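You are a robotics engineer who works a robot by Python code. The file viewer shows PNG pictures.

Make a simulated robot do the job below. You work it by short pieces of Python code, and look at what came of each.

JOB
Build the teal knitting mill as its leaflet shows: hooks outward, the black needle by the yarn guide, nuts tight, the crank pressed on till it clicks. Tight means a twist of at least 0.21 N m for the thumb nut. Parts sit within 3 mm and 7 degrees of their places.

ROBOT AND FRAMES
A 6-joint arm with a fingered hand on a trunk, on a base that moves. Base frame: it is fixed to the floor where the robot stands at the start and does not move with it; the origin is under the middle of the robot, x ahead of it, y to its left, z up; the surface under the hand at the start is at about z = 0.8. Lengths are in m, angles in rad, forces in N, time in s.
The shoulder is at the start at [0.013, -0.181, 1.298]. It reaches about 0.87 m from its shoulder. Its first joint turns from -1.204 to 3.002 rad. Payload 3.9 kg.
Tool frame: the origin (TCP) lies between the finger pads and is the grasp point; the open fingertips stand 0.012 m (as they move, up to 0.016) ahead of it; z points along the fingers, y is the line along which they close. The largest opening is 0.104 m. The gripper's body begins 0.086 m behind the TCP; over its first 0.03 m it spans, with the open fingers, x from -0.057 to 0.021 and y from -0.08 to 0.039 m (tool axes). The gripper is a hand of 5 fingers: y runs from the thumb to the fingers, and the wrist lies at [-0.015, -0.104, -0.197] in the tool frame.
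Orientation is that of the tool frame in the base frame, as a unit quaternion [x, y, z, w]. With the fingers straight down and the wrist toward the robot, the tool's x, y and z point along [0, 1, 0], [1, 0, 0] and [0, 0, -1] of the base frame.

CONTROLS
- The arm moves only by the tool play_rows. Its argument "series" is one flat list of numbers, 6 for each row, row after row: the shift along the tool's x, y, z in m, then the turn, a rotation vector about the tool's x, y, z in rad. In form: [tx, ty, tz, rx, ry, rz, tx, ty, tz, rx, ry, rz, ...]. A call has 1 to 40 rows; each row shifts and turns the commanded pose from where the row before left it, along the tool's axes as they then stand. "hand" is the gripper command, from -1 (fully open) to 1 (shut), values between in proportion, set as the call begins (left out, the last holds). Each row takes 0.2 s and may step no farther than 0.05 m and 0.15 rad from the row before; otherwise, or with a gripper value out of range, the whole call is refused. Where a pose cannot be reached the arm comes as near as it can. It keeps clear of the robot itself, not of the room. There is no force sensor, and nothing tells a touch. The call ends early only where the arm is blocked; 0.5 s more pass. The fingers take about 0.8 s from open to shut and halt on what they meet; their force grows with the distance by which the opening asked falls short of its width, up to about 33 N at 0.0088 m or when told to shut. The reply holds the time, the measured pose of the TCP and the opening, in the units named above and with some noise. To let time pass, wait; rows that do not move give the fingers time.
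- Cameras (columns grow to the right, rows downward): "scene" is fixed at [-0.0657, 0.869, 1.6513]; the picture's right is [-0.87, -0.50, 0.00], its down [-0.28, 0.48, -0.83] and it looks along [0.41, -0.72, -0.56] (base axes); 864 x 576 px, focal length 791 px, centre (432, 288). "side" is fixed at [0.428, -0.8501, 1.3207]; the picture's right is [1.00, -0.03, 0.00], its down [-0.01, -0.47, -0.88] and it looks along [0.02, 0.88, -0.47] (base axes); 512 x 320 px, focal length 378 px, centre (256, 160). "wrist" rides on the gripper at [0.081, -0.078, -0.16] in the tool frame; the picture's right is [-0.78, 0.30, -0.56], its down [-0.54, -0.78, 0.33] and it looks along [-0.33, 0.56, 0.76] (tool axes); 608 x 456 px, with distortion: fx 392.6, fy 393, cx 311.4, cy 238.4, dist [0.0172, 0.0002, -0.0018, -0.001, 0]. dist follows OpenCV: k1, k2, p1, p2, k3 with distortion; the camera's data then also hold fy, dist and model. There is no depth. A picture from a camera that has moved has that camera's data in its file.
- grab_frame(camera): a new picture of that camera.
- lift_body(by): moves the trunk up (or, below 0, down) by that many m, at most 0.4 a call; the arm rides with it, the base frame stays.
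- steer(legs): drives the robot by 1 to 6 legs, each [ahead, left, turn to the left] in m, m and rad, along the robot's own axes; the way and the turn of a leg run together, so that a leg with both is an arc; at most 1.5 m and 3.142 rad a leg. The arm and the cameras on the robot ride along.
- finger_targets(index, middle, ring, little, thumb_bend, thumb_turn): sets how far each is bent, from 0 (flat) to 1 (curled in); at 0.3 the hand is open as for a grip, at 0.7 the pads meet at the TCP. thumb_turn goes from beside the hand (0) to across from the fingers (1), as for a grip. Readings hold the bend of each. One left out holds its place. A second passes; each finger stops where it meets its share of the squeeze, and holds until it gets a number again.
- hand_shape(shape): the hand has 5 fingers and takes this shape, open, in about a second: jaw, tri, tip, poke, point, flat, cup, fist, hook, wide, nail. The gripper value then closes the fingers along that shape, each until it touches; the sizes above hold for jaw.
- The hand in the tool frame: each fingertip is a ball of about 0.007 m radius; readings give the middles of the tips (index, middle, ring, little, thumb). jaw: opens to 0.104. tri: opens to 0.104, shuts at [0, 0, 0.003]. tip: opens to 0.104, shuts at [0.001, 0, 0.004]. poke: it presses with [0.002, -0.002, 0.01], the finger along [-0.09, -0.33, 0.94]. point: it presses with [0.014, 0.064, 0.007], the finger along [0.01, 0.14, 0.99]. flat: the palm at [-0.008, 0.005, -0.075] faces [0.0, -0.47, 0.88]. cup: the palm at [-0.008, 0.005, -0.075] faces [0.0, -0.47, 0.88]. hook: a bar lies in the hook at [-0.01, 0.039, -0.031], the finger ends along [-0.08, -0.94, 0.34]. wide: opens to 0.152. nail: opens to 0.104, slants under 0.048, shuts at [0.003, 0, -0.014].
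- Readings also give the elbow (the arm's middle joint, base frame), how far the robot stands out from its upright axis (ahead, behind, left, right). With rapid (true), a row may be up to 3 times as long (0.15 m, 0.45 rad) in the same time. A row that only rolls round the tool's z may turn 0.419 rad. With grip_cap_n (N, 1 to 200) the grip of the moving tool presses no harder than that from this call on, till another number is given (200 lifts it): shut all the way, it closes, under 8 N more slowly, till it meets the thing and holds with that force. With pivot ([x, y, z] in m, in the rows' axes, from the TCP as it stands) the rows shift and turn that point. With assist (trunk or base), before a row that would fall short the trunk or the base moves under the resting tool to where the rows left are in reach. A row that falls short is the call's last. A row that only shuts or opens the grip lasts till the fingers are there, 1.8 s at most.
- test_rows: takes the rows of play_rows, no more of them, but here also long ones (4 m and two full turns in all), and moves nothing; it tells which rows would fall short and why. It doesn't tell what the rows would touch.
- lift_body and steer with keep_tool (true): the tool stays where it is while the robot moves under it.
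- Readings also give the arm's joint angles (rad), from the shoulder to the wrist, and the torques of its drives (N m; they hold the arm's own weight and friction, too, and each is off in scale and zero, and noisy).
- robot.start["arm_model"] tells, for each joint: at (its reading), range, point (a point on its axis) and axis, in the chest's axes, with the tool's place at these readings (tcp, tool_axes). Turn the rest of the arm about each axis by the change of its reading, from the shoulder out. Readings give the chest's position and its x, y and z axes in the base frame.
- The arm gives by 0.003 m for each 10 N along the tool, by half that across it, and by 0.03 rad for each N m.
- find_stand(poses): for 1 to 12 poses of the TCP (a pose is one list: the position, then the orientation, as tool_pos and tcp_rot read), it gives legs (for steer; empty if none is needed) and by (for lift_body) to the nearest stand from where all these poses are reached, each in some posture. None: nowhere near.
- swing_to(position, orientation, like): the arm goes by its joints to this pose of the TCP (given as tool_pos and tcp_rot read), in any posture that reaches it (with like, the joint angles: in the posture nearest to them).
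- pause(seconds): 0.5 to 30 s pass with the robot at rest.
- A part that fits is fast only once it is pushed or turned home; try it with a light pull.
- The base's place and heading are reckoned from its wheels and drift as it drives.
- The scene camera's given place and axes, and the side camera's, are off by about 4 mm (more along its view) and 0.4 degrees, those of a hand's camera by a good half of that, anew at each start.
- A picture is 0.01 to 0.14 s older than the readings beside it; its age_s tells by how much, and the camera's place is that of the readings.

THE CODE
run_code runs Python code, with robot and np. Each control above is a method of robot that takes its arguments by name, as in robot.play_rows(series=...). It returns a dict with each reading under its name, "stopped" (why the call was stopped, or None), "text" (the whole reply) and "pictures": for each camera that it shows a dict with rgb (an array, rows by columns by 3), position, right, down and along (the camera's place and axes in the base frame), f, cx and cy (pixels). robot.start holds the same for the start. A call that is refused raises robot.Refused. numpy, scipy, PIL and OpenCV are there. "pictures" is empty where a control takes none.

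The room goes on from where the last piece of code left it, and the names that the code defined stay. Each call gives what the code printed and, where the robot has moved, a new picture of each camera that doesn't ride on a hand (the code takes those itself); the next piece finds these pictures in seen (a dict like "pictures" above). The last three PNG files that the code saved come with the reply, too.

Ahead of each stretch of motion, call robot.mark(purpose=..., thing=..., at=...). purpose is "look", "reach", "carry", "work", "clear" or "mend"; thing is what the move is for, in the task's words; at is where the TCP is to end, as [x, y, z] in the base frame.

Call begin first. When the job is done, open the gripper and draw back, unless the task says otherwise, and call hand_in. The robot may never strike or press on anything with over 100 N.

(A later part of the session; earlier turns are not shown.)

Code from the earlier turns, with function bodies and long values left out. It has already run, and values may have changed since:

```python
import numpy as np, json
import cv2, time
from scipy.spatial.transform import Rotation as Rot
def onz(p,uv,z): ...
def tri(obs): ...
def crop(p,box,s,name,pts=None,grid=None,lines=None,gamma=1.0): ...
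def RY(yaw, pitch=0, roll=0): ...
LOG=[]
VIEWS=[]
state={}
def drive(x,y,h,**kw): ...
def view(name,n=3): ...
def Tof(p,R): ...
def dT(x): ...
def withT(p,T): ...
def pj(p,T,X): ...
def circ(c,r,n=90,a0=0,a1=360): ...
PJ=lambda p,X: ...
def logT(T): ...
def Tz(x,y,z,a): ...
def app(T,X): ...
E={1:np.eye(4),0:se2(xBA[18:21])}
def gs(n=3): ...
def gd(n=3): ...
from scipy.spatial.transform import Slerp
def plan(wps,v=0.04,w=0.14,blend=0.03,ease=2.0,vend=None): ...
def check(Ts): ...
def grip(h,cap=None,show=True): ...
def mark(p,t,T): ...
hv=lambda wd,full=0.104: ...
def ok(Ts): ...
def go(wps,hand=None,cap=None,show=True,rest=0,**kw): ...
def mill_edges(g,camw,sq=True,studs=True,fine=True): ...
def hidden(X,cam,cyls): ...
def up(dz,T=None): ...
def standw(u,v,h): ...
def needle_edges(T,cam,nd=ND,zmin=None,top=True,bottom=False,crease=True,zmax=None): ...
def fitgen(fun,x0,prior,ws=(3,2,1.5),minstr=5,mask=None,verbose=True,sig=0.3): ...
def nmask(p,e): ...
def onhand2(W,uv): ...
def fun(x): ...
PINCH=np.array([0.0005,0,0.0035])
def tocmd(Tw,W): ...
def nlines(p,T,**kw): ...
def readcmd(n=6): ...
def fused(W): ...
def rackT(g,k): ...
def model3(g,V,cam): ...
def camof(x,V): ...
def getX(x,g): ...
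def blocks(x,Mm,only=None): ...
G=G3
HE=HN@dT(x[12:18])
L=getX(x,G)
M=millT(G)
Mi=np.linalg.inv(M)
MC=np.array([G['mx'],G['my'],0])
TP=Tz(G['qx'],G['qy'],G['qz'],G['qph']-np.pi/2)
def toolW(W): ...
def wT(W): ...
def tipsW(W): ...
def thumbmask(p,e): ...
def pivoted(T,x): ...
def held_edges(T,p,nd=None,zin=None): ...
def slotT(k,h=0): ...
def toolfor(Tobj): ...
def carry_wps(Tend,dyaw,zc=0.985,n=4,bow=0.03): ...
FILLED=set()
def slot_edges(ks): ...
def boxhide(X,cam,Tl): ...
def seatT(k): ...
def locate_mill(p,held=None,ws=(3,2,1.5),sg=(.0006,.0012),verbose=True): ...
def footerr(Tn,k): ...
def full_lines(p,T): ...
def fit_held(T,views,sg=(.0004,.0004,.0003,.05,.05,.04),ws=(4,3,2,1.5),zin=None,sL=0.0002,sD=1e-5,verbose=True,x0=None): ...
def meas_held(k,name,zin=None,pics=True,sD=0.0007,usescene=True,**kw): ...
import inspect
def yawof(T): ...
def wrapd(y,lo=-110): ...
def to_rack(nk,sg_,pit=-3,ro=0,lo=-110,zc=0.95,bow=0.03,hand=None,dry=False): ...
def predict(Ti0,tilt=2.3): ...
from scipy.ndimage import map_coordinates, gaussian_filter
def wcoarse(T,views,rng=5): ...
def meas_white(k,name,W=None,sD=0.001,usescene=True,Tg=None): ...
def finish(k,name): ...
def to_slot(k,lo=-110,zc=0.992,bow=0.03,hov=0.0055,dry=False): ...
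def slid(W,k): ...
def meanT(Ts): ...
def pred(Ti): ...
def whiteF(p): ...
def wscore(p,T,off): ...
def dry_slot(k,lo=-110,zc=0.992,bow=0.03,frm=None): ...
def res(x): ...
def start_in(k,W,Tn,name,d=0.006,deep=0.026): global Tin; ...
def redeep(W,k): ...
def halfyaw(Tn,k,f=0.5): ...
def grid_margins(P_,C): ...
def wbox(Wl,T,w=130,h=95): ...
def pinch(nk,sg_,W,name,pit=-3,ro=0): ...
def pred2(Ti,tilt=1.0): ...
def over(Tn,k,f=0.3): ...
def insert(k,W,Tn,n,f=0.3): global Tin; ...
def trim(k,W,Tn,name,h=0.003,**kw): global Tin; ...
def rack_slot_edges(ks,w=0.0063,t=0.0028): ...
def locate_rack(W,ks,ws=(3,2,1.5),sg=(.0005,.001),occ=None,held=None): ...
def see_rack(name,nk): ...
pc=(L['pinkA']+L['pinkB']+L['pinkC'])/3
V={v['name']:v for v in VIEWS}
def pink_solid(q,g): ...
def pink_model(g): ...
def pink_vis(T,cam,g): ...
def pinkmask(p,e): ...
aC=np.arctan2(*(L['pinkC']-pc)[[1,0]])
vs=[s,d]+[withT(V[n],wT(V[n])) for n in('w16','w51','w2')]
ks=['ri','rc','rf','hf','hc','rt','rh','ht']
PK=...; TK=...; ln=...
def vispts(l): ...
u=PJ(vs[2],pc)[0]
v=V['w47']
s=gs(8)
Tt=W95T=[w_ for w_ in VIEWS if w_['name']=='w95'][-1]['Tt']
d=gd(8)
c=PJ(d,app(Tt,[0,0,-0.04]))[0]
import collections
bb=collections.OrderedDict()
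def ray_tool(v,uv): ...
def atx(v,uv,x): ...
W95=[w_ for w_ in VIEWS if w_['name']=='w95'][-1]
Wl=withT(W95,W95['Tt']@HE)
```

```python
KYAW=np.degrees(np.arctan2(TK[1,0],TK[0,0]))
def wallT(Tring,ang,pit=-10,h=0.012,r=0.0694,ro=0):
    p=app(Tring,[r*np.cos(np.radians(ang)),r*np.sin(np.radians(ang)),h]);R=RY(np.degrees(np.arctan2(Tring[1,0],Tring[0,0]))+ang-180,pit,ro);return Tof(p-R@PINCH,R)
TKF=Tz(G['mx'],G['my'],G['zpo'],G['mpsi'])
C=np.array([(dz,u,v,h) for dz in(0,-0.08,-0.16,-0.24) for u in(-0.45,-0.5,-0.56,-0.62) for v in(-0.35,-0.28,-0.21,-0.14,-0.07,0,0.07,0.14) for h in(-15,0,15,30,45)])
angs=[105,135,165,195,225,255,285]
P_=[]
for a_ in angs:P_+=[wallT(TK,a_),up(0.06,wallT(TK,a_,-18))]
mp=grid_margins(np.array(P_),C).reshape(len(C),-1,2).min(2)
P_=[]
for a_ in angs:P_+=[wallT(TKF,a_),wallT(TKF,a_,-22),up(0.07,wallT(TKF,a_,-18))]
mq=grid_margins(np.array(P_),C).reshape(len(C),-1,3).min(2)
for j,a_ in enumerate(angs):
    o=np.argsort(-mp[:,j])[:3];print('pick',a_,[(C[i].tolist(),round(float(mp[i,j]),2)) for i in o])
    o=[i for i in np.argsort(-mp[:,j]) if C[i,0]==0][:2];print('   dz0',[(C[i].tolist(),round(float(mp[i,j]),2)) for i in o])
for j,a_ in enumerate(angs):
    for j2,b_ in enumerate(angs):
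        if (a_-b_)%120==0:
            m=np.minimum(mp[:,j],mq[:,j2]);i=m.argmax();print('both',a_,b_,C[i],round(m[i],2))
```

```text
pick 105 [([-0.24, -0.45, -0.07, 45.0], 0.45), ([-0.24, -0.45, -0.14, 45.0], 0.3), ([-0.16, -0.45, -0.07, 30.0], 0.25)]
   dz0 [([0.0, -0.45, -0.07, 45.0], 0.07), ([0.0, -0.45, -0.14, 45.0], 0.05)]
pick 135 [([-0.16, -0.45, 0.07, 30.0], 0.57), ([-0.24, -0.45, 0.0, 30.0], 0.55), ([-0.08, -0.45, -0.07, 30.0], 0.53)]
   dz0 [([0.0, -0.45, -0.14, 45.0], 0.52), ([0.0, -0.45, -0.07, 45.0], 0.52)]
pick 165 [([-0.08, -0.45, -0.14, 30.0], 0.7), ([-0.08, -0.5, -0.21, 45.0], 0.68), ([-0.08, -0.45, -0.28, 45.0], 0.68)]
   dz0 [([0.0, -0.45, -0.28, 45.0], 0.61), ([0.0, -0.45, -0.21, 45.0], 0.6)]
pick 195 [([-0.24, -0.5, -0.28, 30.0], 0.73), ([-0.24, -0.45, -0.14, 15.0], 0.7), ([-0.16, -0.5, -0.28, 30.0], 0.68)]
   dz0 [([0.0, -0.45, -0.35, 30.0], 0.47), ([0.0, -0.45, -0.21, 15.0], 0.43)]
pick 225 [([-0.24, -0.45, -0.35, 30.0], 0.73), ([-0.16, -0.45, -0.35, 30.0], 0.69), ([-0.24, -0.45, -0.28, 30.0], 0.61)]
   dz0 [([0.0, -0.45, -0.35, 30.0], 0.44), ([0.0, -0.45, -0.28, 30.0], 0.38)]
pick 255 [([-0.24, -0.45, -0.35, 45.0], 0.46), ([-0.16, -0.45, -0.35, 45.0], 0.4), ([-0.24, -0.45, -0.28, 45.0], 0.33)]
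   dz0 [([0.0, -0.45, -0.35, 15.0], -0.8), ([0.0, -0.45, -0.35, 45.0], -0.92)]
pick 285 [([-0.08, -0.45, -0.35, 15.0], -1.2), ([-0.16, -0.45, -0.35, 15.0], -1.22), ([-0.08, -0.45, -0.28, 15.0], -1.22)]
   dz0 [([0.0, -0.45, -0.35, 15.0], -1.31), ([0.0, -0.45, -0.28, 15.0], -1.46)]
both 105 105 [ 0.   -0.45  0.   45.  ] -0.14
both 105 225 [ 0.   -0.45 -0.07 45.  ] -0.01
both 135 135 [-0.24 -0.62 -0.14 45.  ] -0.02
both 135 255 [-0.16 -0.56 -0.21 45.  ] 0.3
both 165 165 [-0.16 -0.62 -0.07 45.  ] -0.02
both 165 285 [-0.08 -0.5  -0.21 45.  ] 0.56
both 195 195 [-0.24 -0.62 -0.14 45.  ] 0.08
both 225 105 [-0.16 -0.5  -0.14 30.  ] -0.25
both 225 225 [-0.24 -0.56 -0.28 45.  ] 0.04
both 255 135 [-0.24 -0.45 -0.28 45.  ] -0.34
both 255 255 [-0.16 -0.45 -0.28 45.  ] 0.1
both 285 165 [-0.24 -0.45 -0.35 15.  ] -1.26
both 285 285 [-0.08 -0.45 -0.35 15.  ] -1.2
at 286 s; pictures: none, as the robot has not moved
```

```python
print({k:v for k,v in state['r'].items() if k not in('pictures','text')})
YS=np.arange(-105,200,15)
def yaw_ranges(p,C,pit=0,ro=0,th=0.08):
    m=grid_margins(np.array([Tof(p,RY(y,pit,ro)) for y in YS]),C);out=[]
    for row in m:
        best=(0,0,0);i=0
        while i<len(YS):
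            if row[i]>th:
                j=i
                while j+1<len(YS) and row[j+1]>th:j+=1
                if j-i+1>best[0]:best=(j-i+1,YS[i],YS[j])
                i=j
            i+=1
        out.append(best)
    return np.array(out)
C=np.array([(dz,u,v,h) for dz in(0,-0.08) for u in(-0.46,-0.52,-0.58) for v in(-0.3,-0.22,-0.14,-0.06,0.02) for h in(15,30,45,60)])
tg={'A':np.r_[L['studA'][:2],0.875],'B':np.r_[L['studB'][:2],0.875],'C':np.r_[L['studC'][:2],0.875],'n1':np.r_[L['nut1'][:2],0.812],'n2':np.r_[L['nut2'][:2],0.812],'n3':np.r_[L['nut3'][:2],0.812],'gd':app(M,[-0.085,-0.452,0.87]),'so':np.r_[L['socket'][:2],0.885],'hub':np.r_[L['hub'][:2],0.812],'sh':np.r_[L['shaft'][:2],0.865]}
YR={k:yaw_ranges(p,C) for k,p in tg.items()}
P_=[wallT(TK,165),up(0.06,wallT(TK,165,-18)),wallT(TKF,285),wallT(TKF,285,-22),up(0.07,wallT(TKF,285,-18))]
mr=grid_margins(np.array(P_),C).min(1)
scr=np.minimum(np.minimum(YR['A'][:,0],YR['B'][:,0]),YR['C'][:,0])
def show(i):print(C[i],'ring %.2f'%mr[i],' '.join('%s[%d,%d]'%(k,*YR[k][i,1:]) for k in YR))
for i in np.argsort(-scr-0.01*sum(YR[k][:,0] for k in YR))[:8]:show(i)
print()
for i in [i for i in np.argsort(-scr-0.01*sum(YR[k][:,0] for k in YR)) if mr[i]>0.15][:8]:show(i)
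```

```text
{'stopped': None, 'time': 285.9, 'tool_pos': [0.4565, 0.1591, 0.9141], 'tcp_rot': [0.15, 0.982, 0.034, 0.113], 'gripper_width': 0.0103, 'shape': 'tip', 'bend': [0.64, 0.94, 0.95, 0.97, 0.66, 1.0], 'fingertips': [[0.0008, 0.0132, 0.0028], [-0.0088, -0.0026, -0.0475], [-0.0259, -0.0078, -0.0559], [-0.0367, -0.0081, -0.0619], [-0.0001, -0.0146, 0.0028]], 'joint angles': [0.681, 0.358, 0.0, 1.141, 0.674, -1.161, -0.866], 'joint torques': [19.21, 5.36, -0.28, 6.57, -0.43, 0.41, 0.08], 'elbow': [0.0916, -0.0424, 1.0705], "joints allow a turn about the tool's z of": [2.443, -0.524], 'trunk travel left (down, up)': [-0.4, 0.057], 'robot x, y, heading': [-0.2722, 0.0557, 0.661], 'stands out': [0.681, 0.299, 0.296, 0.461], 'chest position': [-0.2882, 0.0354, 1.2958], 'chest axes': [[0.7906, 0.6122, -0.0113], [-0.6122, 0.7907, 0.003], [0.0108, 0.0045, 0.9999]]}
[ 0.   -0.58 -0.22 60.  ] ring -1.03 A[-30,120] B[-60,180] C[-15,165] n1[0,0] n2[0,0] n3[0,0] gd[0,0] so[45,165] hub[-30,75] sh[-30,165]
[-0.08 -0.58 -0.3  60.  ] ring -0.39 A[-15,120] B[-30,150] C[0,150] n1[0,0] n2[0,0] n3[0,0] gd[0,0] so[45,150] hub[-15,90] sh[-15,150]
[ 0.   -0.58 -0.14 45.  ] ring 0.09 A[-30,120] B[60,180] C[-30,150] n1[0,0] n2[-45,-45] n3[0,0] gd[0,0] so[75,150] hub[-15,75] sh[-60,150]
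[ 0.   -0.52 -0.22 60.  ] ring -1.10 A[-60,150] B[60,165] C[15,180] n1[30,75] n2[0,0] n3[0,0] gd[0,0] so[75,165] hub[-60,120] sh[-15,75]
[ 0.   -0.58 -0.3  60.  ] ring 0.33 A[0,105] B[-15,150] C[-30,165] n1[0,0] n2[-75,-75] n3[0,0] gd[0,0] so[60,165] hub[0,75] sh[-45,165]
[-0.08 -0.52 -0.3  60.  ] ring -1.14 A[-45,150] B[60,165] C[45,165] n1[45,60] n2[0,0] n3[0,0] gd[0,0] so[90,150] hub[-45,120] sh[0,165]
[ 0.   -0.58 -0.06 45.  ] ring -1.71 A[-60,120] B[45,150] C[-30,105] n1[0,0] n2[0,0] n3[0,0] gd[0,0] so[45,150] hub[-30,60] sh[-45,150]
[ 0.   -0.52 -0.3  60.  ] ring -0.03 A[-30,135] B[75,165] C[45,165] n1[0,0] n2[0,0] n3[0,0] gd[0,0] so[90,165] hub[-30,105] sh[-30,165]

[ 0.   -0.58 -0.3  60.  ] ring 0.33 A[0,105] B[-15,150] C[-30,165] n1[0,0] n2[-75,-75] n3[0,0] gd[0,0] so[60,165] hub[0,75] sh[-45,165]
[-0.08 -0.58 -0.22 45.  ] ring 0.40 A[-15,105] B[75,165] C[30,135] n1[0,0] n2[135,165] n3[0,0] gd[0,0] so[90,135] hub[-15,75] sh[-30,135]
[ 0.   -0.52 -0.22 45.  ] ring 0.45 A[-30,135] B[105,180] C[75,150] n1[0,0] n2[-90,-60] n3[0,0] gd[0,0] so[120,135] hub[-30,90] sh[-45,150]
[ 0.   -0.58 -0.22 45.  ] ring 0.15 A[0,105] B[75,150] C[45,150] n1[0,0] n2[-15,-15] n3[-75,-75] gd[0,0] so[90,150] hub[0,60] sh[-75,150]
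[ 0.   -0.52 -0.14 45.  ] ring 0.35 A[-60,150] B[90,150] C[45,150] n1[30,60] n2[-90,-90] n3[0,0] gd[0,0] so[90,150] hub[-45,105] sh[-45,150]
[-0.08 -0.58 -0.3  45.  ] ring 0.37 A[15,90] B[90,135] C[60,135] n1[0,0] n2[120,165] n3[0,0] gd[195,195] so[105,135] hub[15,75] sh[-45,150]
[-0.08 -0.52 -0.22 45.  ] ring 0.51 A[-45,135] B[105,135] C[60,135] n1[30,60] n2[180,180] n3[0,0] gd[0,0] so[120,120] hub[-45,120] sh[-15,135]
[-0.08 -0.52 -0.3  45.  ] ring 0.41 A[-15,120] B[120,150] C[90,135] n1[0,0] n2[-45,-45] n3[0,0] gd[0,0] so[0,0] hub[-30,105] sh[-30,135]
at 286 s; pictures: none, as the robot has not moved
```

```python
HP=np.array([[0,0,.012],[.02,.045,-.04],[-.055,.04,-.05],[.02,.045,-.08],[-.058,.04,-.09],[.081,-.078,-.16],[.105,-.09,-.17],[.1,-.06,-.15],[.02,-.07,-.1],[-.015,-.104,-.197]])
def leafdist(Ts,extra=None):
    X=np.concatenate([app(Mi@E[state['stand']]@T,HP if extra is None else np.r_[HP,extra]) for T in Ts])
    du=(0.245+(X[:,2]-0.8015)*np.tan(np.radians(30))-X[:,0])*np.cos(np.radians(30));dv=np.maximum(np.maximum(-0.30-X[:,1],X[:,1]-0.125),0)
    return round(float(np.where(dv>0,np.hypot(np.maximum(du,0),dv),du).min()),3)
def goto_stand(u,v,h,purpose,thing,**kw):
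    st=standw(u,v,h);so=np.linalg.inv(E[state['stand']])@Tz(st[0],st[1],0,st[2]);tgt=(so[0,3],so[1,3],np.arctan2(so[1,0],so[0,0]))
    b0=state['r']['robot x, y, heading'];Tp=Tz(tgt[0],tgt[1],0,tgt[2])@np.linalg.inv(Tz(b0[0],b0[1],0,b0[2]))@state['cmd']
    if kw.get('keep_tool'):Tp=state['cmd']
    print('hand ends at',app(Mi@E[state['stand']],Tp[:3,3]).round(3),'leaflet',leafdist([Tp]));assert leafdist([Tp])>0.04
    mark(purpose,thing,Tp);drive(*tgt,**kw)
    n=state['stand']+1;E[n]=E[state['stand']].copy();state['stand']=n;state['cmd'],e_=readcmd();print(e_,state['cmd'][:3,3],Tp[:3,3])
def seated_edges(cam):
    es=[];wt=[]
    for k in FILLED:
        T=seatT(k);e,w_=needle_edges(T,cam,zmin=-0.039,crease=False);e=[app(T,a_) for a_ in e]
        es+=e;wt.append(w_*0.4*~boxhide(np.concatenate(e),cam,[seatT(j) for j in FILLED if j!=k]))
    return es,np.concatenate(wt)
def locate_mill2(p,ws=(6,4,3,2,1.5),sg=(.005,.005),extra=None,verbose=True,studs=True):
    F=E[p['stand']]@fused(p);cam=(F@HE)[:3,3]
    es,wt=mill_edges(G,cam,sq=False,studs=studs);X=np.concatenate(es)
    wt=wt*~hidden(X,cam,[(Tz(MC[0],MC[1],G['qz'],0),0.08,-0.06,0)])*~boxhide(X,cam,[seatT(k) for k in FILLED])
    e2=[app(TP,circ((0,0,0),r_,70)) for r_ in(G['Ro'],G['Ri'])];es=es+e2;wt=np.r_[wt,0.8*~boxhide(np.concatenate(e2),cam,[seatT(k) for k in FILLED])]
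    e3,w3=seated_edges(cam);es=es+e3;wt=np.r_[wt,w3];X=np.concatenate(es);wt=wt*((X-cam)@(F@HE)[:3,2]>0.05)
    if extra is not None:es,wt=extra(es,wt,cam)
    f=lambda x:[(p,[pj(p,F@dT(x)@HE,e) for e in es],wt)]
    x=fitgen(f,np.zeros(6),lambda x:x/np.array([sg[0]]*3+[sg[1]]*3),ws=ws,mask=nmask,verbose=False);p['Tt']=F@dT(x);q=withT(p,p['Tt']@HE)
    if verbose:print('  mill locate',state['fitstat'],(x*1000).round(1))
    q['lines']=f(x)[0][1];q['pts']=np.concatenate(q['lines'])[wt>0];return q
mark('clear','white needle',up(0.05));go([up(0.05)],v=0.03)
goto_stand(-0.52,-0.22,45,'reach','pink top ring')
W96=view('w96');Wl=locate_mill2(W96,ws=(10,7,4,3,2,1.5))
crop(Wl,(0,0,608,456),2,'w.png',pts=Wl['pts'])
D=W96['Tt']@np.linalg.inv(E[4]@state['cmd']);print((W96['Tt'][:3,3]-(E[4]@state['cmd'])[:3,3])*1000,np.degrees(logT(D)[3:]))
```

```text
t 287.2 stop None p [0.4571 0.1584 0.965 ] ypr [ 73.24  -5.8  -12.4 ] w 0.0103 q [0.712, 0.377, 0.0, 1.243, 0.663, -1.274, -0.794]
  err(tool axes) mm [ 0.4 -0.5 -0.1] deg [-0.1   0.11 -0.13]
hand ends at [ 0.191 -0.027  0.965] leaflet 0.119
t 290.1 stop None p [0.5966 0.1943 0.9656] ypr [ 95.68  -5.5  -12.47] w 0.0103 q [0.71, 0.375, 0.0, 1.246, 0.66, -1.276, -0.792]
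[-0.0333, -0.1862, 1.054]
0.0002629195410604373 [0.59894809 0.19340222 0.96402184] [0.59673617 0.19887488 0.96500662]
  mill locate [('w96', 66, 0.26)] [ 4.   0.6 -4.2 -1.6  0.7 -1.5]
[-6.51563588  0.76315391  4.37517977] [-0.06351102  0.01040703  0.07062194]
at 290 s; pictures: scene, side, w.png
```

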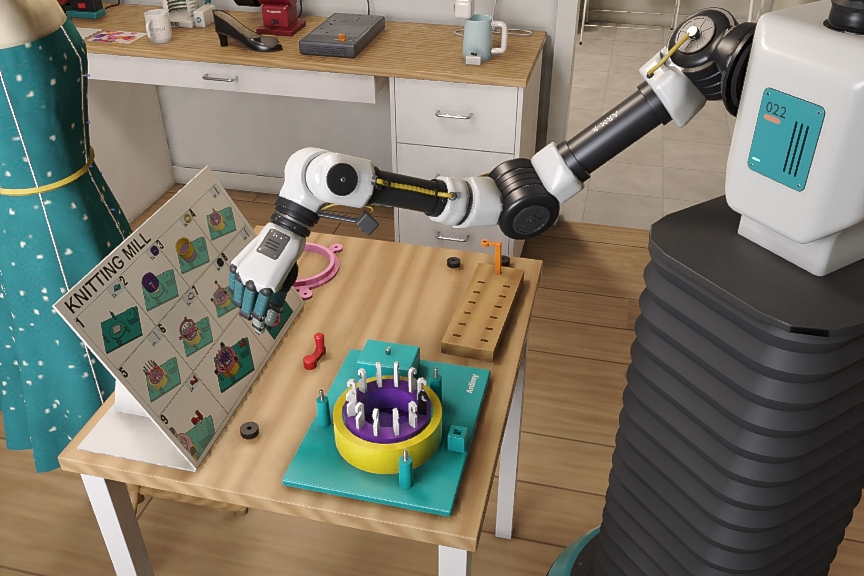

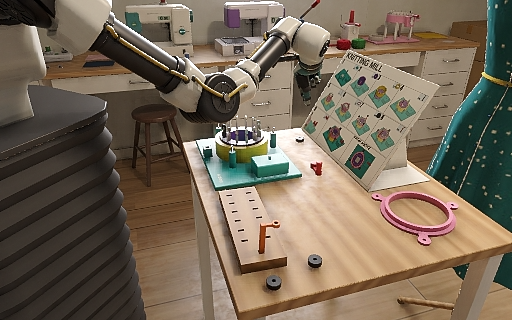

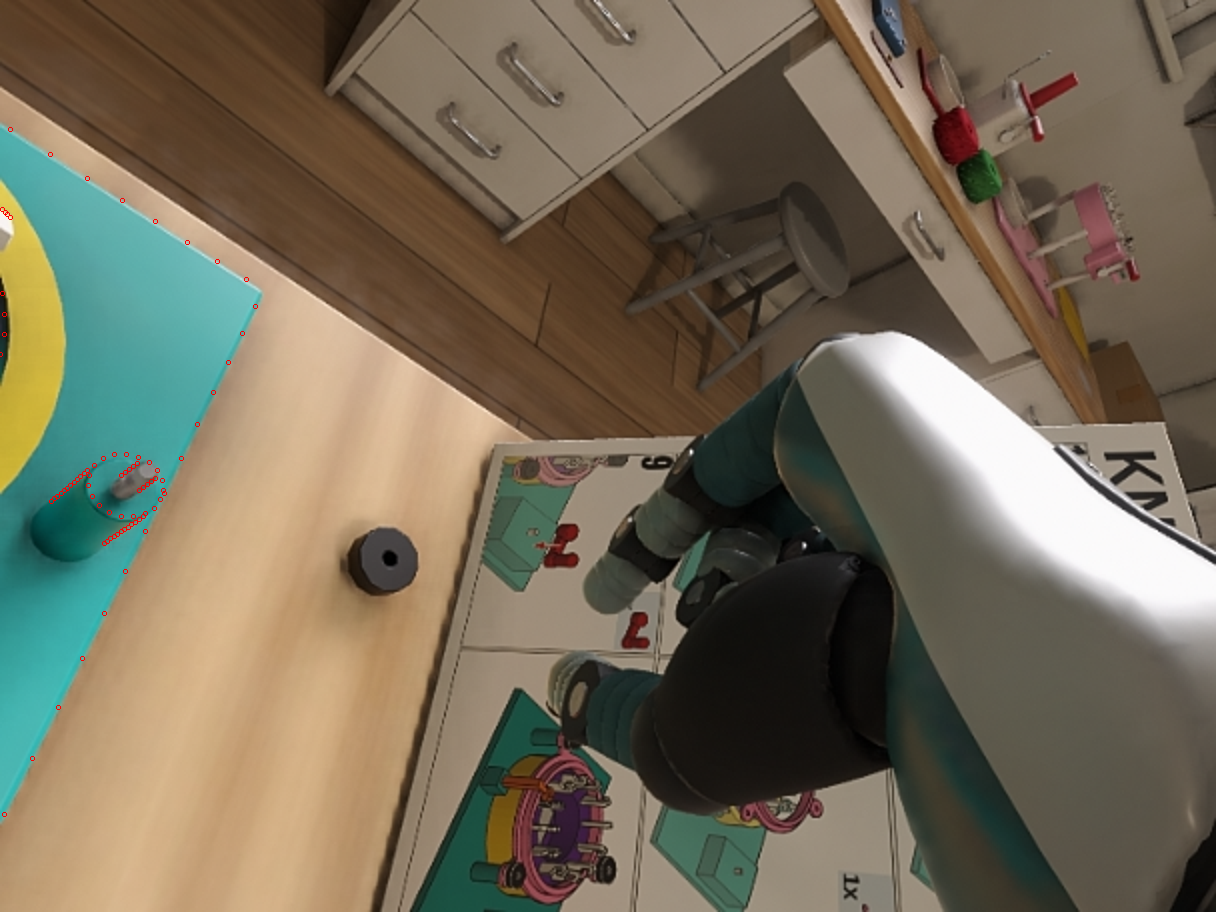

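```python
def wprior(F,sxy,sz,srp,syaw):
    def pr(x):
        t=F[:3,:3]@x[:3];r=F[:3,:3]@x[3:];return np.r_[t[:2]/sxy,t[2]/sz,r[:2]/srp,r[2]/syaw]
    return pr
src=inspect.getsource(locate_mill2).replace("lambda x:x/np.array([sg[0]]*3+[sg[1]]*3)","wprior(F,sg[0],0.0007,0.0015,sg[1])");exec(src,globals())
Wl=locate_mill2(W96,ws=(10,7,4,3,2,1.5),sg=(.006,.004))
dd=W96['Tt'][:3,3]-(E[4]@state['cmd'])[:3,3];print(dd*1000)
E[4]=Tz(dd[0],dd[1],0,0)@E[4]
Tg=np.linalg.inv(E[4])@wallT(TK,165,-7,0.0128);Tp=up(0.028,Tg)
a_=state['cmd'];mid=Tof(np.r_[0.5*(a_[:2,3]+Tp[:2,3])-M[:2,0]*0.03,0.94],Slerp([0,1],Rot.from_matrix([a_[:3,:3],Tp[:3,:3]]))(0.55).as_matrix())
wps=[mid,up(0.035,Tp),Tp];Ts=plan(wps,v=[0.04,0.04,0.02]);print(len(Ts),ok(Ts),leafdist(Ts),check(Ts))
assert leafdist(Ts)>0.03
mark('reach','pink top ring',Tg);go(wps,hand=hv(0.024),v=[0.04,0.04,0.02],rest=1)
def locate_pink(W,T,sg=(.004,.003),ws=(8,5,3,2,1.5)):
    F=E[W['stand']]@fused(W);o,_=pink_model(PK);wt=pink_vis(T,(F@HE)[:3,3],PK);es=[app(T,e) for e in o]
    f=lambda x:[(W,[pj(W,F@dT(x)@HE,e) for e in es],wt)]
    x=fitgen(f,np.zeros(6),wprior(F,sg[0],0.0015,0.002,sg[1]),ws=ws,mask=lambda p,e:nmask(p,e)&pinkmask(p,e),verbose=False);print('  pink locate',state['fitstat'],(x*1000).round(1))
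    W['Tt']=F@dT(x);q=withT(W,W['Tt']@HE);q['pts']=np.concatenate(f(x)[0][1])[wt>0];return q
W97=view('w97');Wl=locate_pink(W97,TK);crop(Wl,(0,0,608,456),2,'w.png',pts=Wl['pts'])
print((app(np.linalg.inv(TK@Tz(0,0,0,np.radians(165))),app(W97['Tt'],np.array(state['r']['fingertips'])[[0,4]]))*1000).round(1))
```

```text
mill locate [('w96', 67, 0.44)] [ 4.4  2.3 -0.9 -0.2  0.1 -0.2]
[-6.36193742  2.74142405  1.28698742]
16 None 0.061 (np.float64(0.0001), np.float64(0.75), np.float64(0.18), array([ 0.14,  0.76,  0.  ,  1.17,  0.12, -0.9 ,  1.03]))
t 293.6 stop None p [ 0.7503 -0.1435  0.846 ] ypr [ 0.88 -6.9   0.19] w 0.0204 q [0.133, 0.761, 0.0, 1.189, 0.112, -0.923, 1.044]
  err(tool axes) mm [-0.2  0.9 -0.6] deg [0.1  0.18 0.12]
  pink locate [('w97', 294, 0.18)] [ 2.   3.5  1.   0.7  0.3 -5.7]
[[47.  -2.2 42.6]
 [85.1 -1.7 39.9]]
at 294 s; pictures: scene, side, w.png
```

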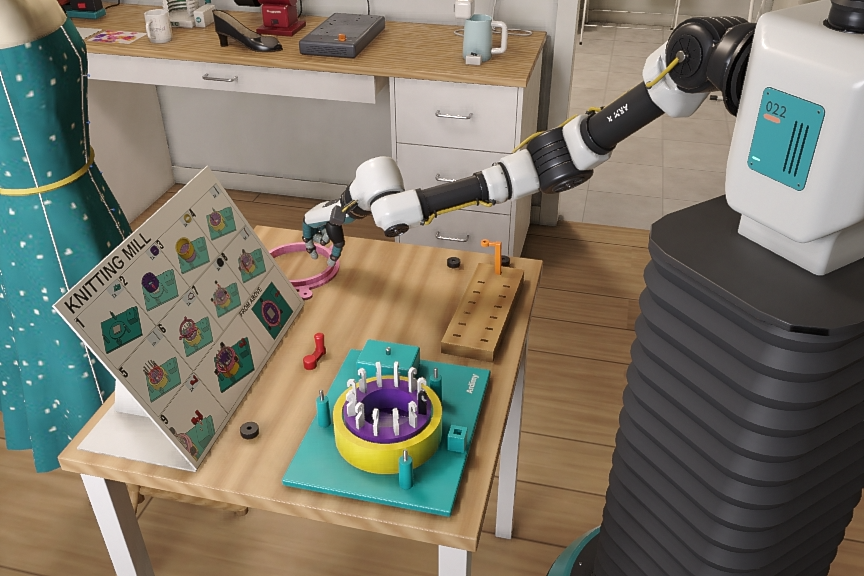

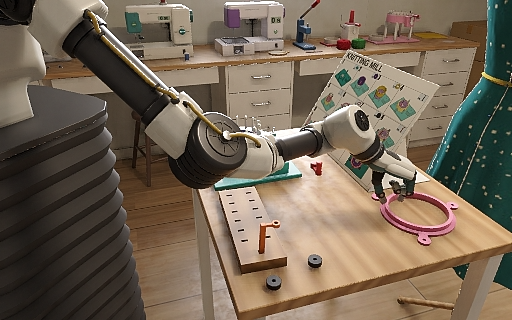

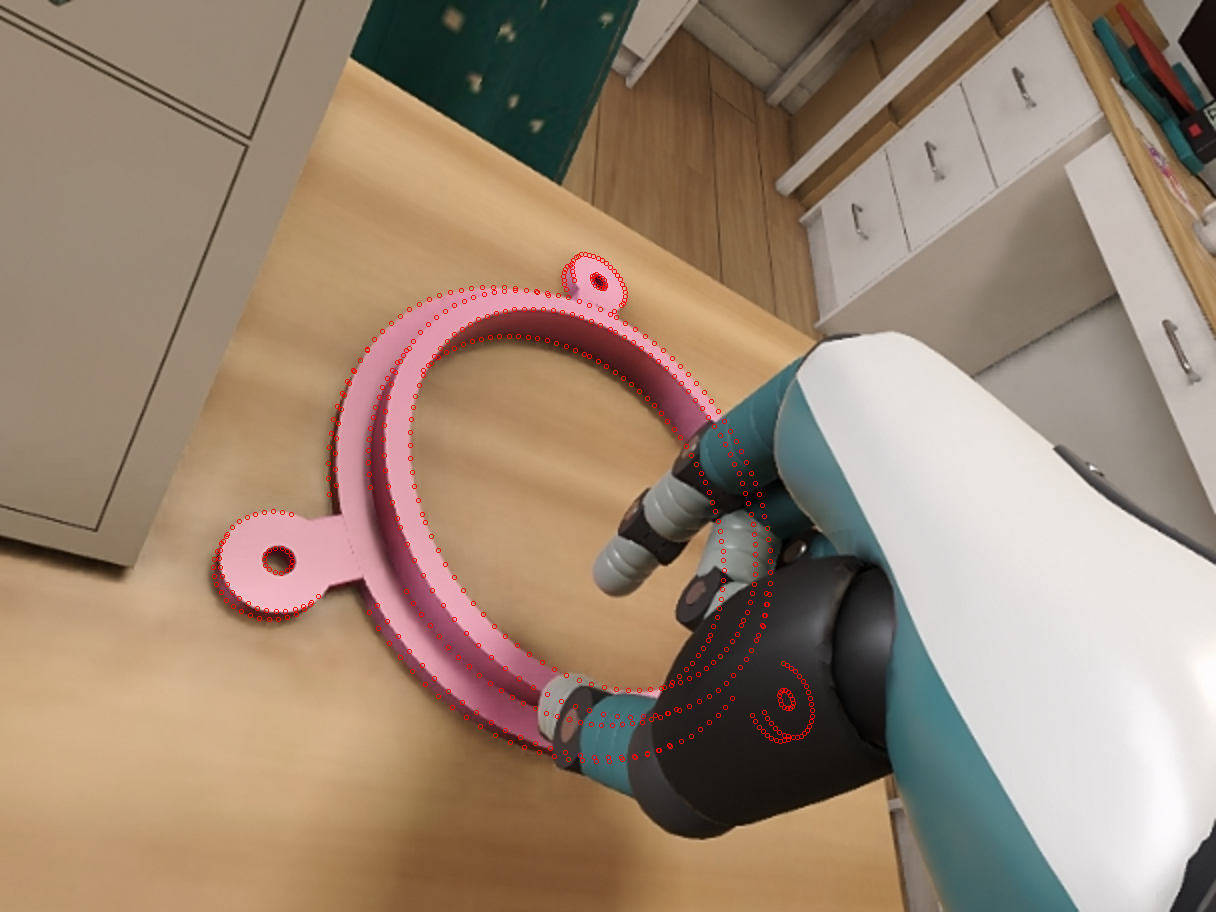

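```python
vis=pink_vis(TK,Wl['position'],PK)
def f(x):
    g=dict(PK,**{k:PK[k]+x[6+i] for i,k in enumerate(ks)});o,_=pink_model(g);return [(Wl,[PJ(Wl,app(TK@dT(x[:6]),e)) for e in o],vis)]
x=fitgen(f,np.zeros(14),lambda x:x/np.r_[[.002]*3,.002,.002,.01,[.0005]*8],ws=(3,2,1.5),mask=lambda p,e:nmask(p,e)&pinkmask(p,e))
print((x*1000).round(2));PK=dict(PK,**{k:PK[k]+x[6+i] for i,k in enumerate(ks)});print({k:round(v*1000,1) for k,v in PK.items()})
Wl=locate_pink(W97,TK)
Tg=tocmd(wallT(TK,165,-7,0.0128)@Tz(-0.0012,0,0,0),W97)
go([up(0.012,Tg),Tg],v=[0.012,0.008],ease=1.0,show=False)
grip(1.0,13)
W98=view('w98');Wl=locate_pink(W98,TK);crop(Wl,(80,120,420,420),3.5,'w.png',pts=Wl['pts'])
print((app(np.linalg.inv(TK@Tz(0,0,0,np.radians(165))),app(W98['Tt'],np.array(state['r']['fingertips'])[[0,4]]))*1000).round(1))
s=gs(4);c=PJ(s,W98['Tt'][:3,3])[0];crop(s,(c[0]-50,c[1]-45,c[0]+40,c[1]+35),10,'s.png')
```

```text
fit [('w97', 293, 0.09)]
[ 0.19 -0.14 -0.32 -0.06 -0.66 -0.4   0.16 -0.03  0.02  0.09  0.02  0.14
  0.44  0.04]
{'ri': np.float64(65.9), 'rc': np.float64(73.0), 'rf': np.float64(82.0), 'hf': np.float64(6.0), 'hc': np.float64(16.9), 'rt': np.float64(13.0), 'rh': np.float64(3.7), 'ht': np.float64(5.9), 'R': 100.1}
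  pink locate [('w97', 294, 0.09)] [ 2.   3.4  0.6  1.2  0.3 -5.9]
t 297.0 stop None p [ 0.7473 -0.1464  0.8178] ypr [ 1.   -6.97 -0.39] w 0.0 q [0.145, 0.714, 0.0, 1.107, 0.056, -0.852, 1.049]
  err(tool axes) mm [ 0.2  2.1 -0.8] deg [ 0.21 -0.18 -0.22]
  bend [0.67, 0.95, 0.97, 0.97, 0.7, 1.0] tips [[0.0029, 0.0057, 0.0047], [-0.0092, -0.0038, -0.0499], [-0.0256, -0.0077, -0.0581], [-0.0364, -0.0085, -0.065], [-0.0007, -0.0092, 0.0023]]
  pink locate [('w98', 100, 0.59)] [ 2.  -0.6 -2.7 -0.5  0.1 -1.2]
[[66.9 -1.1 15.3]
 [82.   2.5 15.8]]
at 297 s; pictures: scene, side, w.png, s.png
```

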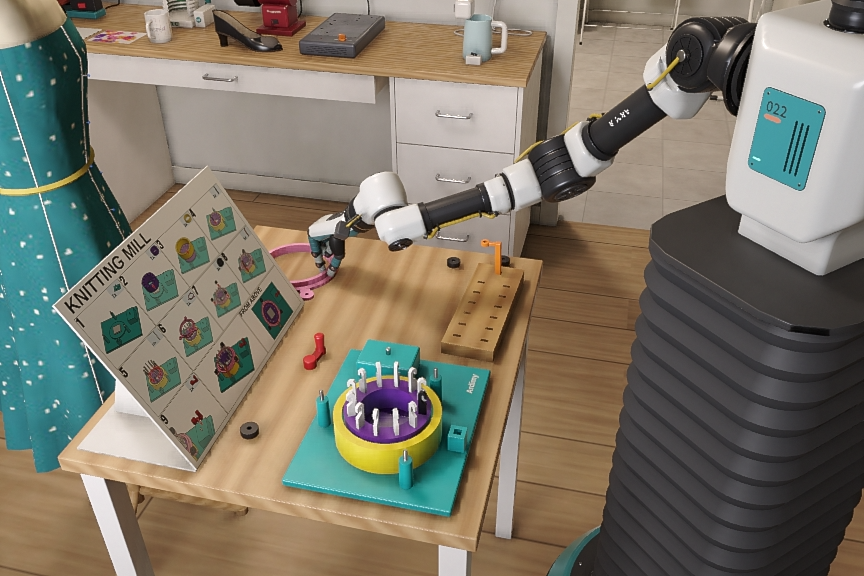

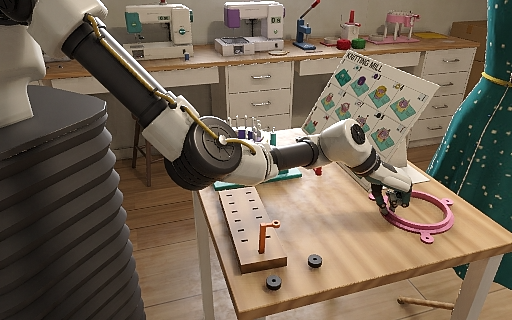

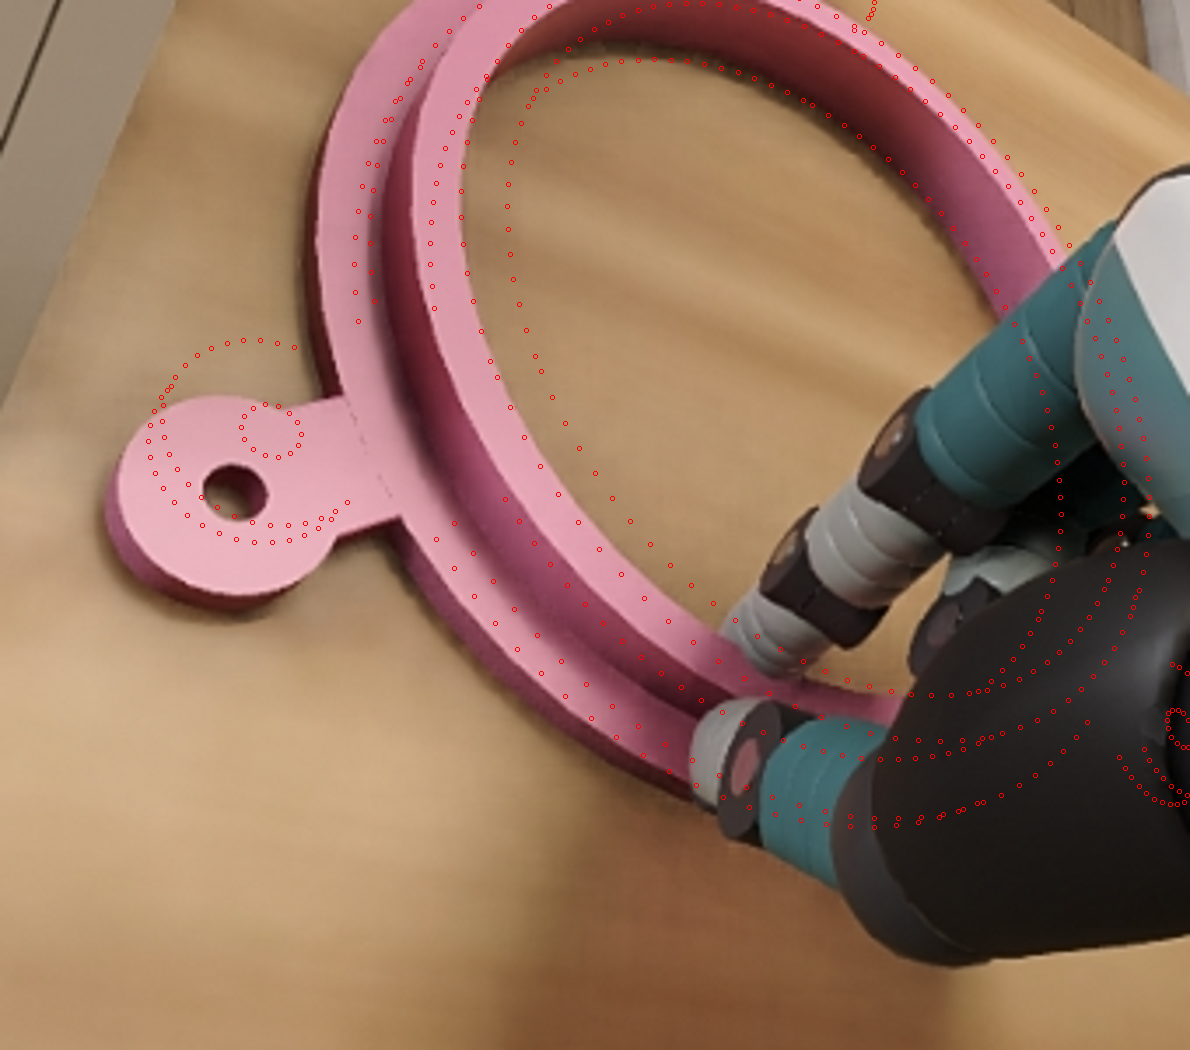

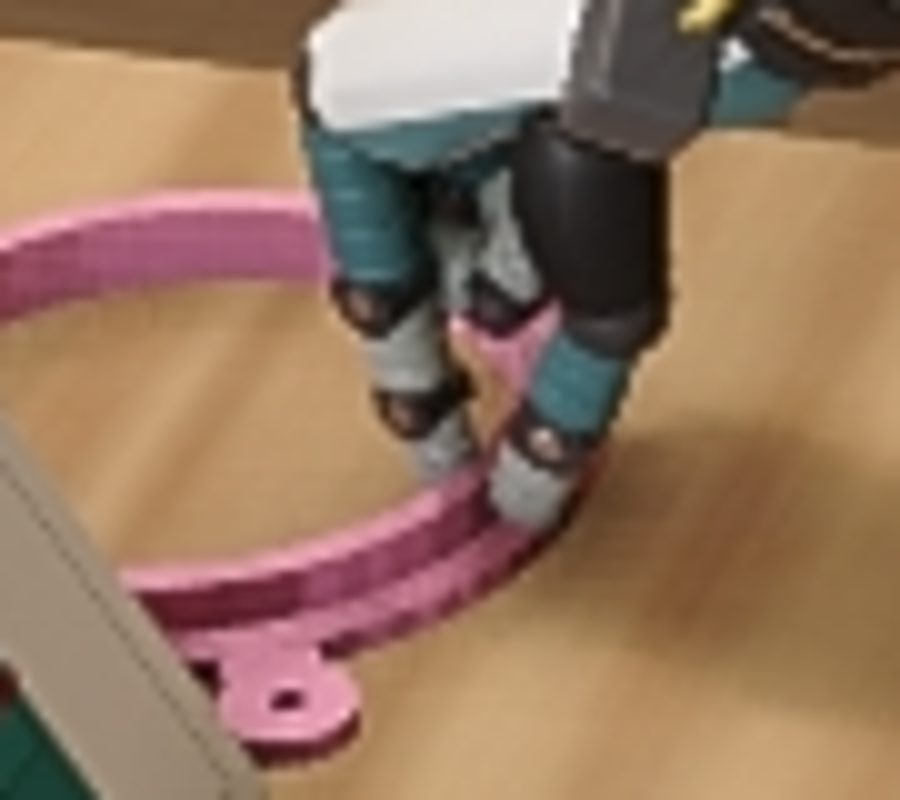

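```python
W98['Tt']=wallT(TK,165,-7,0.0128)@Tz(-0.0012,0,0,0)
def pinkF(p):
    if 'pk' not in p:
        a=gaussian_filter(p['rgb'].astype(float),(0.5,0.5,0));p['pk']=np.clip(((a[...,0]+a[...,2])/2-a[...,1])/(a.mean(2)+15)/0.12-0.3,0,1)*(a[...,0]>a[...,2]*1.03)
    return p['pk']
PKS=np.concatenate([circ((0,0,PK['hc']),0.0694,72)]+[circ((0,0,PK['hf']),0.0785,72)]+[circ((PK['R']*np.cos(a_),PK['R']*np.sin(a_),PK['ht']),0.009,16) for a_ in np.radians([0,120,240])])
def pink_cost(T,views,sig):
    c=0
    for p in views:
        key='pk%.1f'%sig
        if key not in p:p[key]=gaussian_filter(pinkF(p),sig if p['name'][0]=='w' else sig/2.5)
        u=PJ(p,app(T,PKS));c-=map_coordinates(p[key],[u[:,1],u[:,0]],order=1,mode='constant').mean()
    return c
def fit_pink(T,views,piv,sg=(.003,.003,.002,.1,.1,.1),co=True,ws=(4,3,2,1.5)):
    from scipy.optimize import minimize
    def Tx(T,x):R=cv2.Rodrigues(np.array(x[3:6],float))[0];return Tof(piv-R@piv+x[:3],R)@T
    if co:
        sc=np.array([.002]*3+[.04]*3)
        for sig in(10,5,2.5):
            r=minimize(lambda x:pink_cost(Tx(T,x*sc),views,sig)+0.002*((x*sc/sg)**2).sum(),np.zeros(6),method='Nelder-Mead',options=dict(initial_simplex=np.r_[np.zeros((1,6)),np.eye(6)*sig/8],maxfev=500,xatol=.02,fatol=1e-4));T=Tx(T,r.x*sc)
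    o,_=pink_model(PK);vis=[pink_vis(T,p['position'],PK) for p in views]
    f=lambda x:[(p,[PJ(p,app(Tx(T,x),e)) for e in o],w) for p,w in zip(views,vis)]
    x=fitgen(f,np.zeros(6),lambda x:x/np.array(sg),ws=ws,mask=lambda p,e:nmask(p,e)&pinkmask(p,e));state['pp']=[np.concatenate(l[1])[l[2]>0] for l in f(x)]
    return Tx(T,x)
def ringinfo(Tr,Tt,r=None):
    f_=np.array((r or state['r'])['fingertips'])[[0,4]];q=app(np.linalg.inv(Tr),app(Tt,f_));Ti=np.linalg.inv(Tt)@Tr
    print('  tips in ring: r',(np.hypot(q[:,0],q[:,1])*1000).round(1),'ang',np.degrees(np.arctan2(q[:,1],q[:,0])).round(1),'z',(q[:,2]*1000).round(1),' centre in tool',(Ti[:3,3]*1000).round(1),'tilt (about tool x,y heading)',np.degrees([Tr[:3,2]@RY(yawof(Tt))[:,1],Tr[:3,2]@RY(yawof(Tt))[:,0]]).round(1))
Wl=withT(W98,W98['Tt']@HE);d=gd(4)
Tr=fit_pink(TK,[Wl],app(W98['Tt'],PINCH));ringinfo(Tr,W98['Tt']);print((logT(np.linalg.inv(TK)@Tr)*[1000,1000,1000,57.3,57.3,57.3]).round(1))
crop(Wl,(80,100,420,420),3.5,'w.png',pts=state['pp'][0])
Tr2=fit_pink(Tr,[s,d],app(W98['Tt'],PINCH),co=False);print((logT(np.linalg.inv(TK)@Tr2)*[1000,1000,1000,57.3,57.3,57.3]).round(1))
```

```text
  fit [('w98', 199, 0.27)]
  tips in ring: r [62.4 77.8] ang [164.8 166.3] z [13.4 13.7]  centre in tool [ 9.3 65.2 26.9] tilt (about tool x,y heading) [ 1.4 -1.2]
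[ 0.2  7.8 -2.4  1.6  0.9  5.8]
  fit [('scene', 111, 0.55), ('side', 349, 0.12)]
[ 3.6  8.6 -1.2  0.1 -0.3  5.5]
at 297 s; pictures: w.png
```

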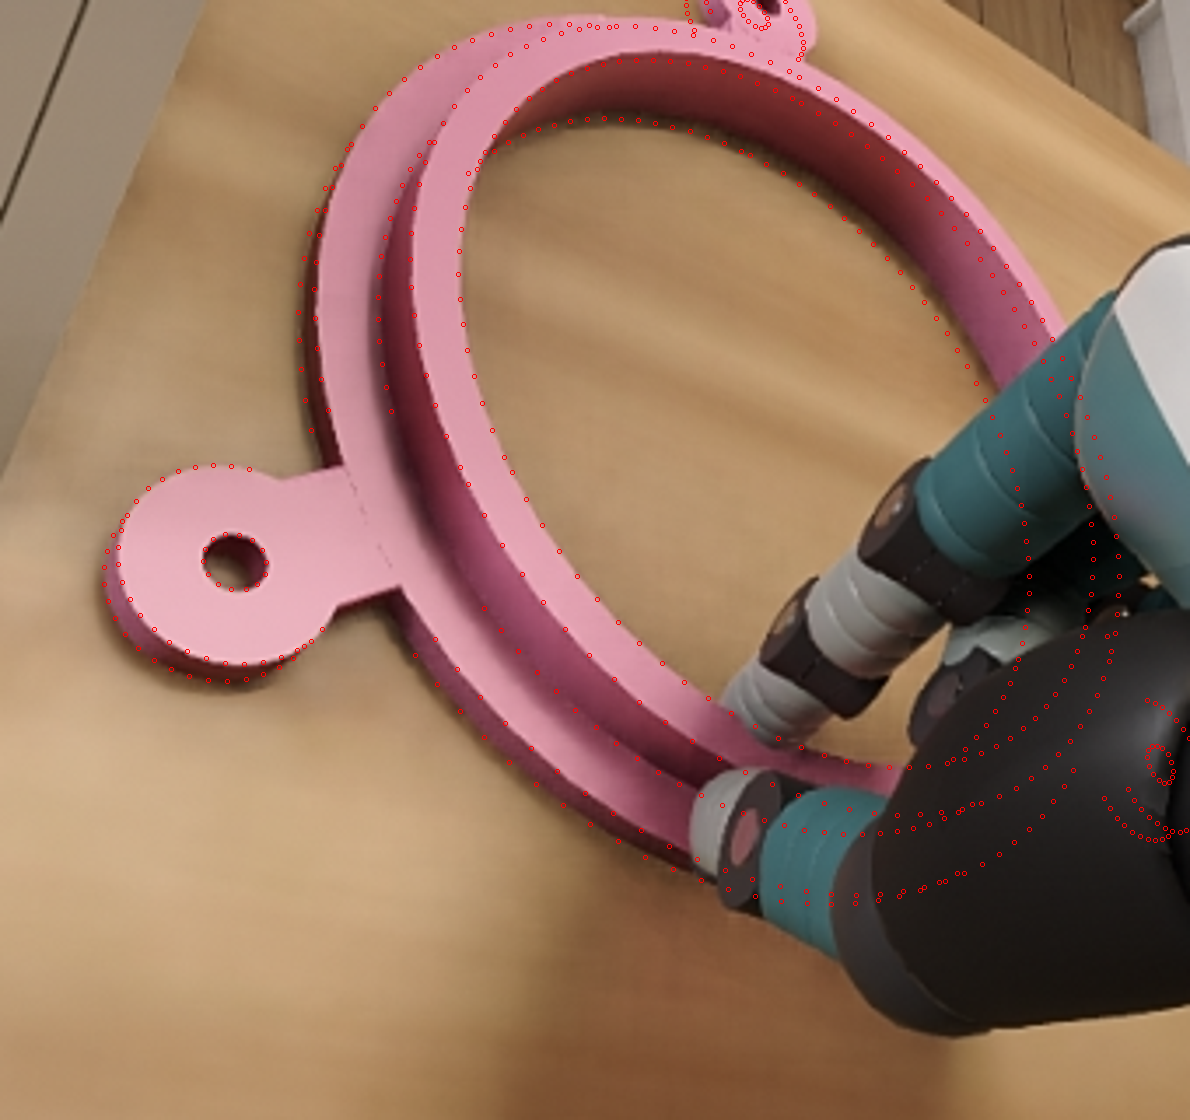

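```python
def pitched(T,dp,piv=PINCH):
    return T@Tof(piv,np.eye(3))@dT(np.r_[0,0,0,np.radians(dp),0,0])@Tof(-piv,np.eye(3))
TinK=np.linalg.inv(W98['Tt'])@Tr;W98['cmd']=state['cmd'].copy()
Te=up(0.022,pitched(state['cmd'],-5))
mark('carry','pink top ring',np.linalg.inv(E[4])@wallT(TKF,285,-12))
go([Te],cap=10,v=0.005,w=0.03,ease=1.0,rest=2)
def held_pink(name,Wref,fixed=True,pics=True,sg=(.002,.002,.002,.1,.1,.1)):
    global TinK
    W=view(name);W['cmd']=state['cmd'].copy();e=E[state['stand']]
    W['Tt']=Wref['Tt']@np.linalg.inv(Wref['cmd'])@state['cmd'];Wl=withT(W,W['Tt']@HE)
    Tr=fit_pink(W['Tt']@TinK,[Wl],app(W['Tt'],PINCH),sg=sg);ringinfo(Tr,W['Tt'])
    print('  change in hand',(logT(np.linalg.inv(TinK)@np.linalg.inv(W['Tt'])@Tr)*[1000,1000,1000,57.3,57.3,57.3]).round(1),'tips',state['r']['fingertips'][0],state['r']['fingertips'][4])
    TinK=np.linalg.inv(W['Tt'])@Tr
    if pics:crop(Wl,(40,60,440,440),3,'w.png',pts=state['pp'][0])
    return W,Tr
W99,Tr=held_pink('w99',W98);print(Tr[:3,3],[round(float(app(Tr,[0.1*np.cos(a_),0.1*np.sin(a_),0])[2]),4) for a_ in np.radians([0,120,240])])
s=gs(4);c=PJ(s,W99['Tt'][:3,3])[0];crop(s,(c[0]-50,c[1]-45,c[0]+40,c[1]+35),10,'s.png')
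```

```text
t 298.9 stop None p [ 0.7448 -0.1471  0.8395] ypr [  0.97 -12.18   0.06] w 0.0 q [0.058, 0.74, 0.0, 1.215, -0.04, -0.852, 1.18]
  err(tool axes) mm [-0.5 -0.1 -0.8] deg [ 0.    0.28 -0.18]
  fit [('w99', 97, 0.36)]
  tips in ring: r [58.8 73.5] ang [159.1 162.1] z [15.7 12.1]  centre in tool [-28.4  50.7  37.4] tilt (about tool x,y heading) [ 4.2 -6.9]
  change in hand [-25.5 -30.9 -11.8   6.4   7.4 -32.2] tips [0.0005, 0.0081, 0.0049] [0.0053, -0.0066, 0.0038]
[ 0.80533412 -0.17377668  0.81317423] [0.8037, 0.8269, 0.8089]
at 299 s; pictures: scene, side, w.png, s.png
```

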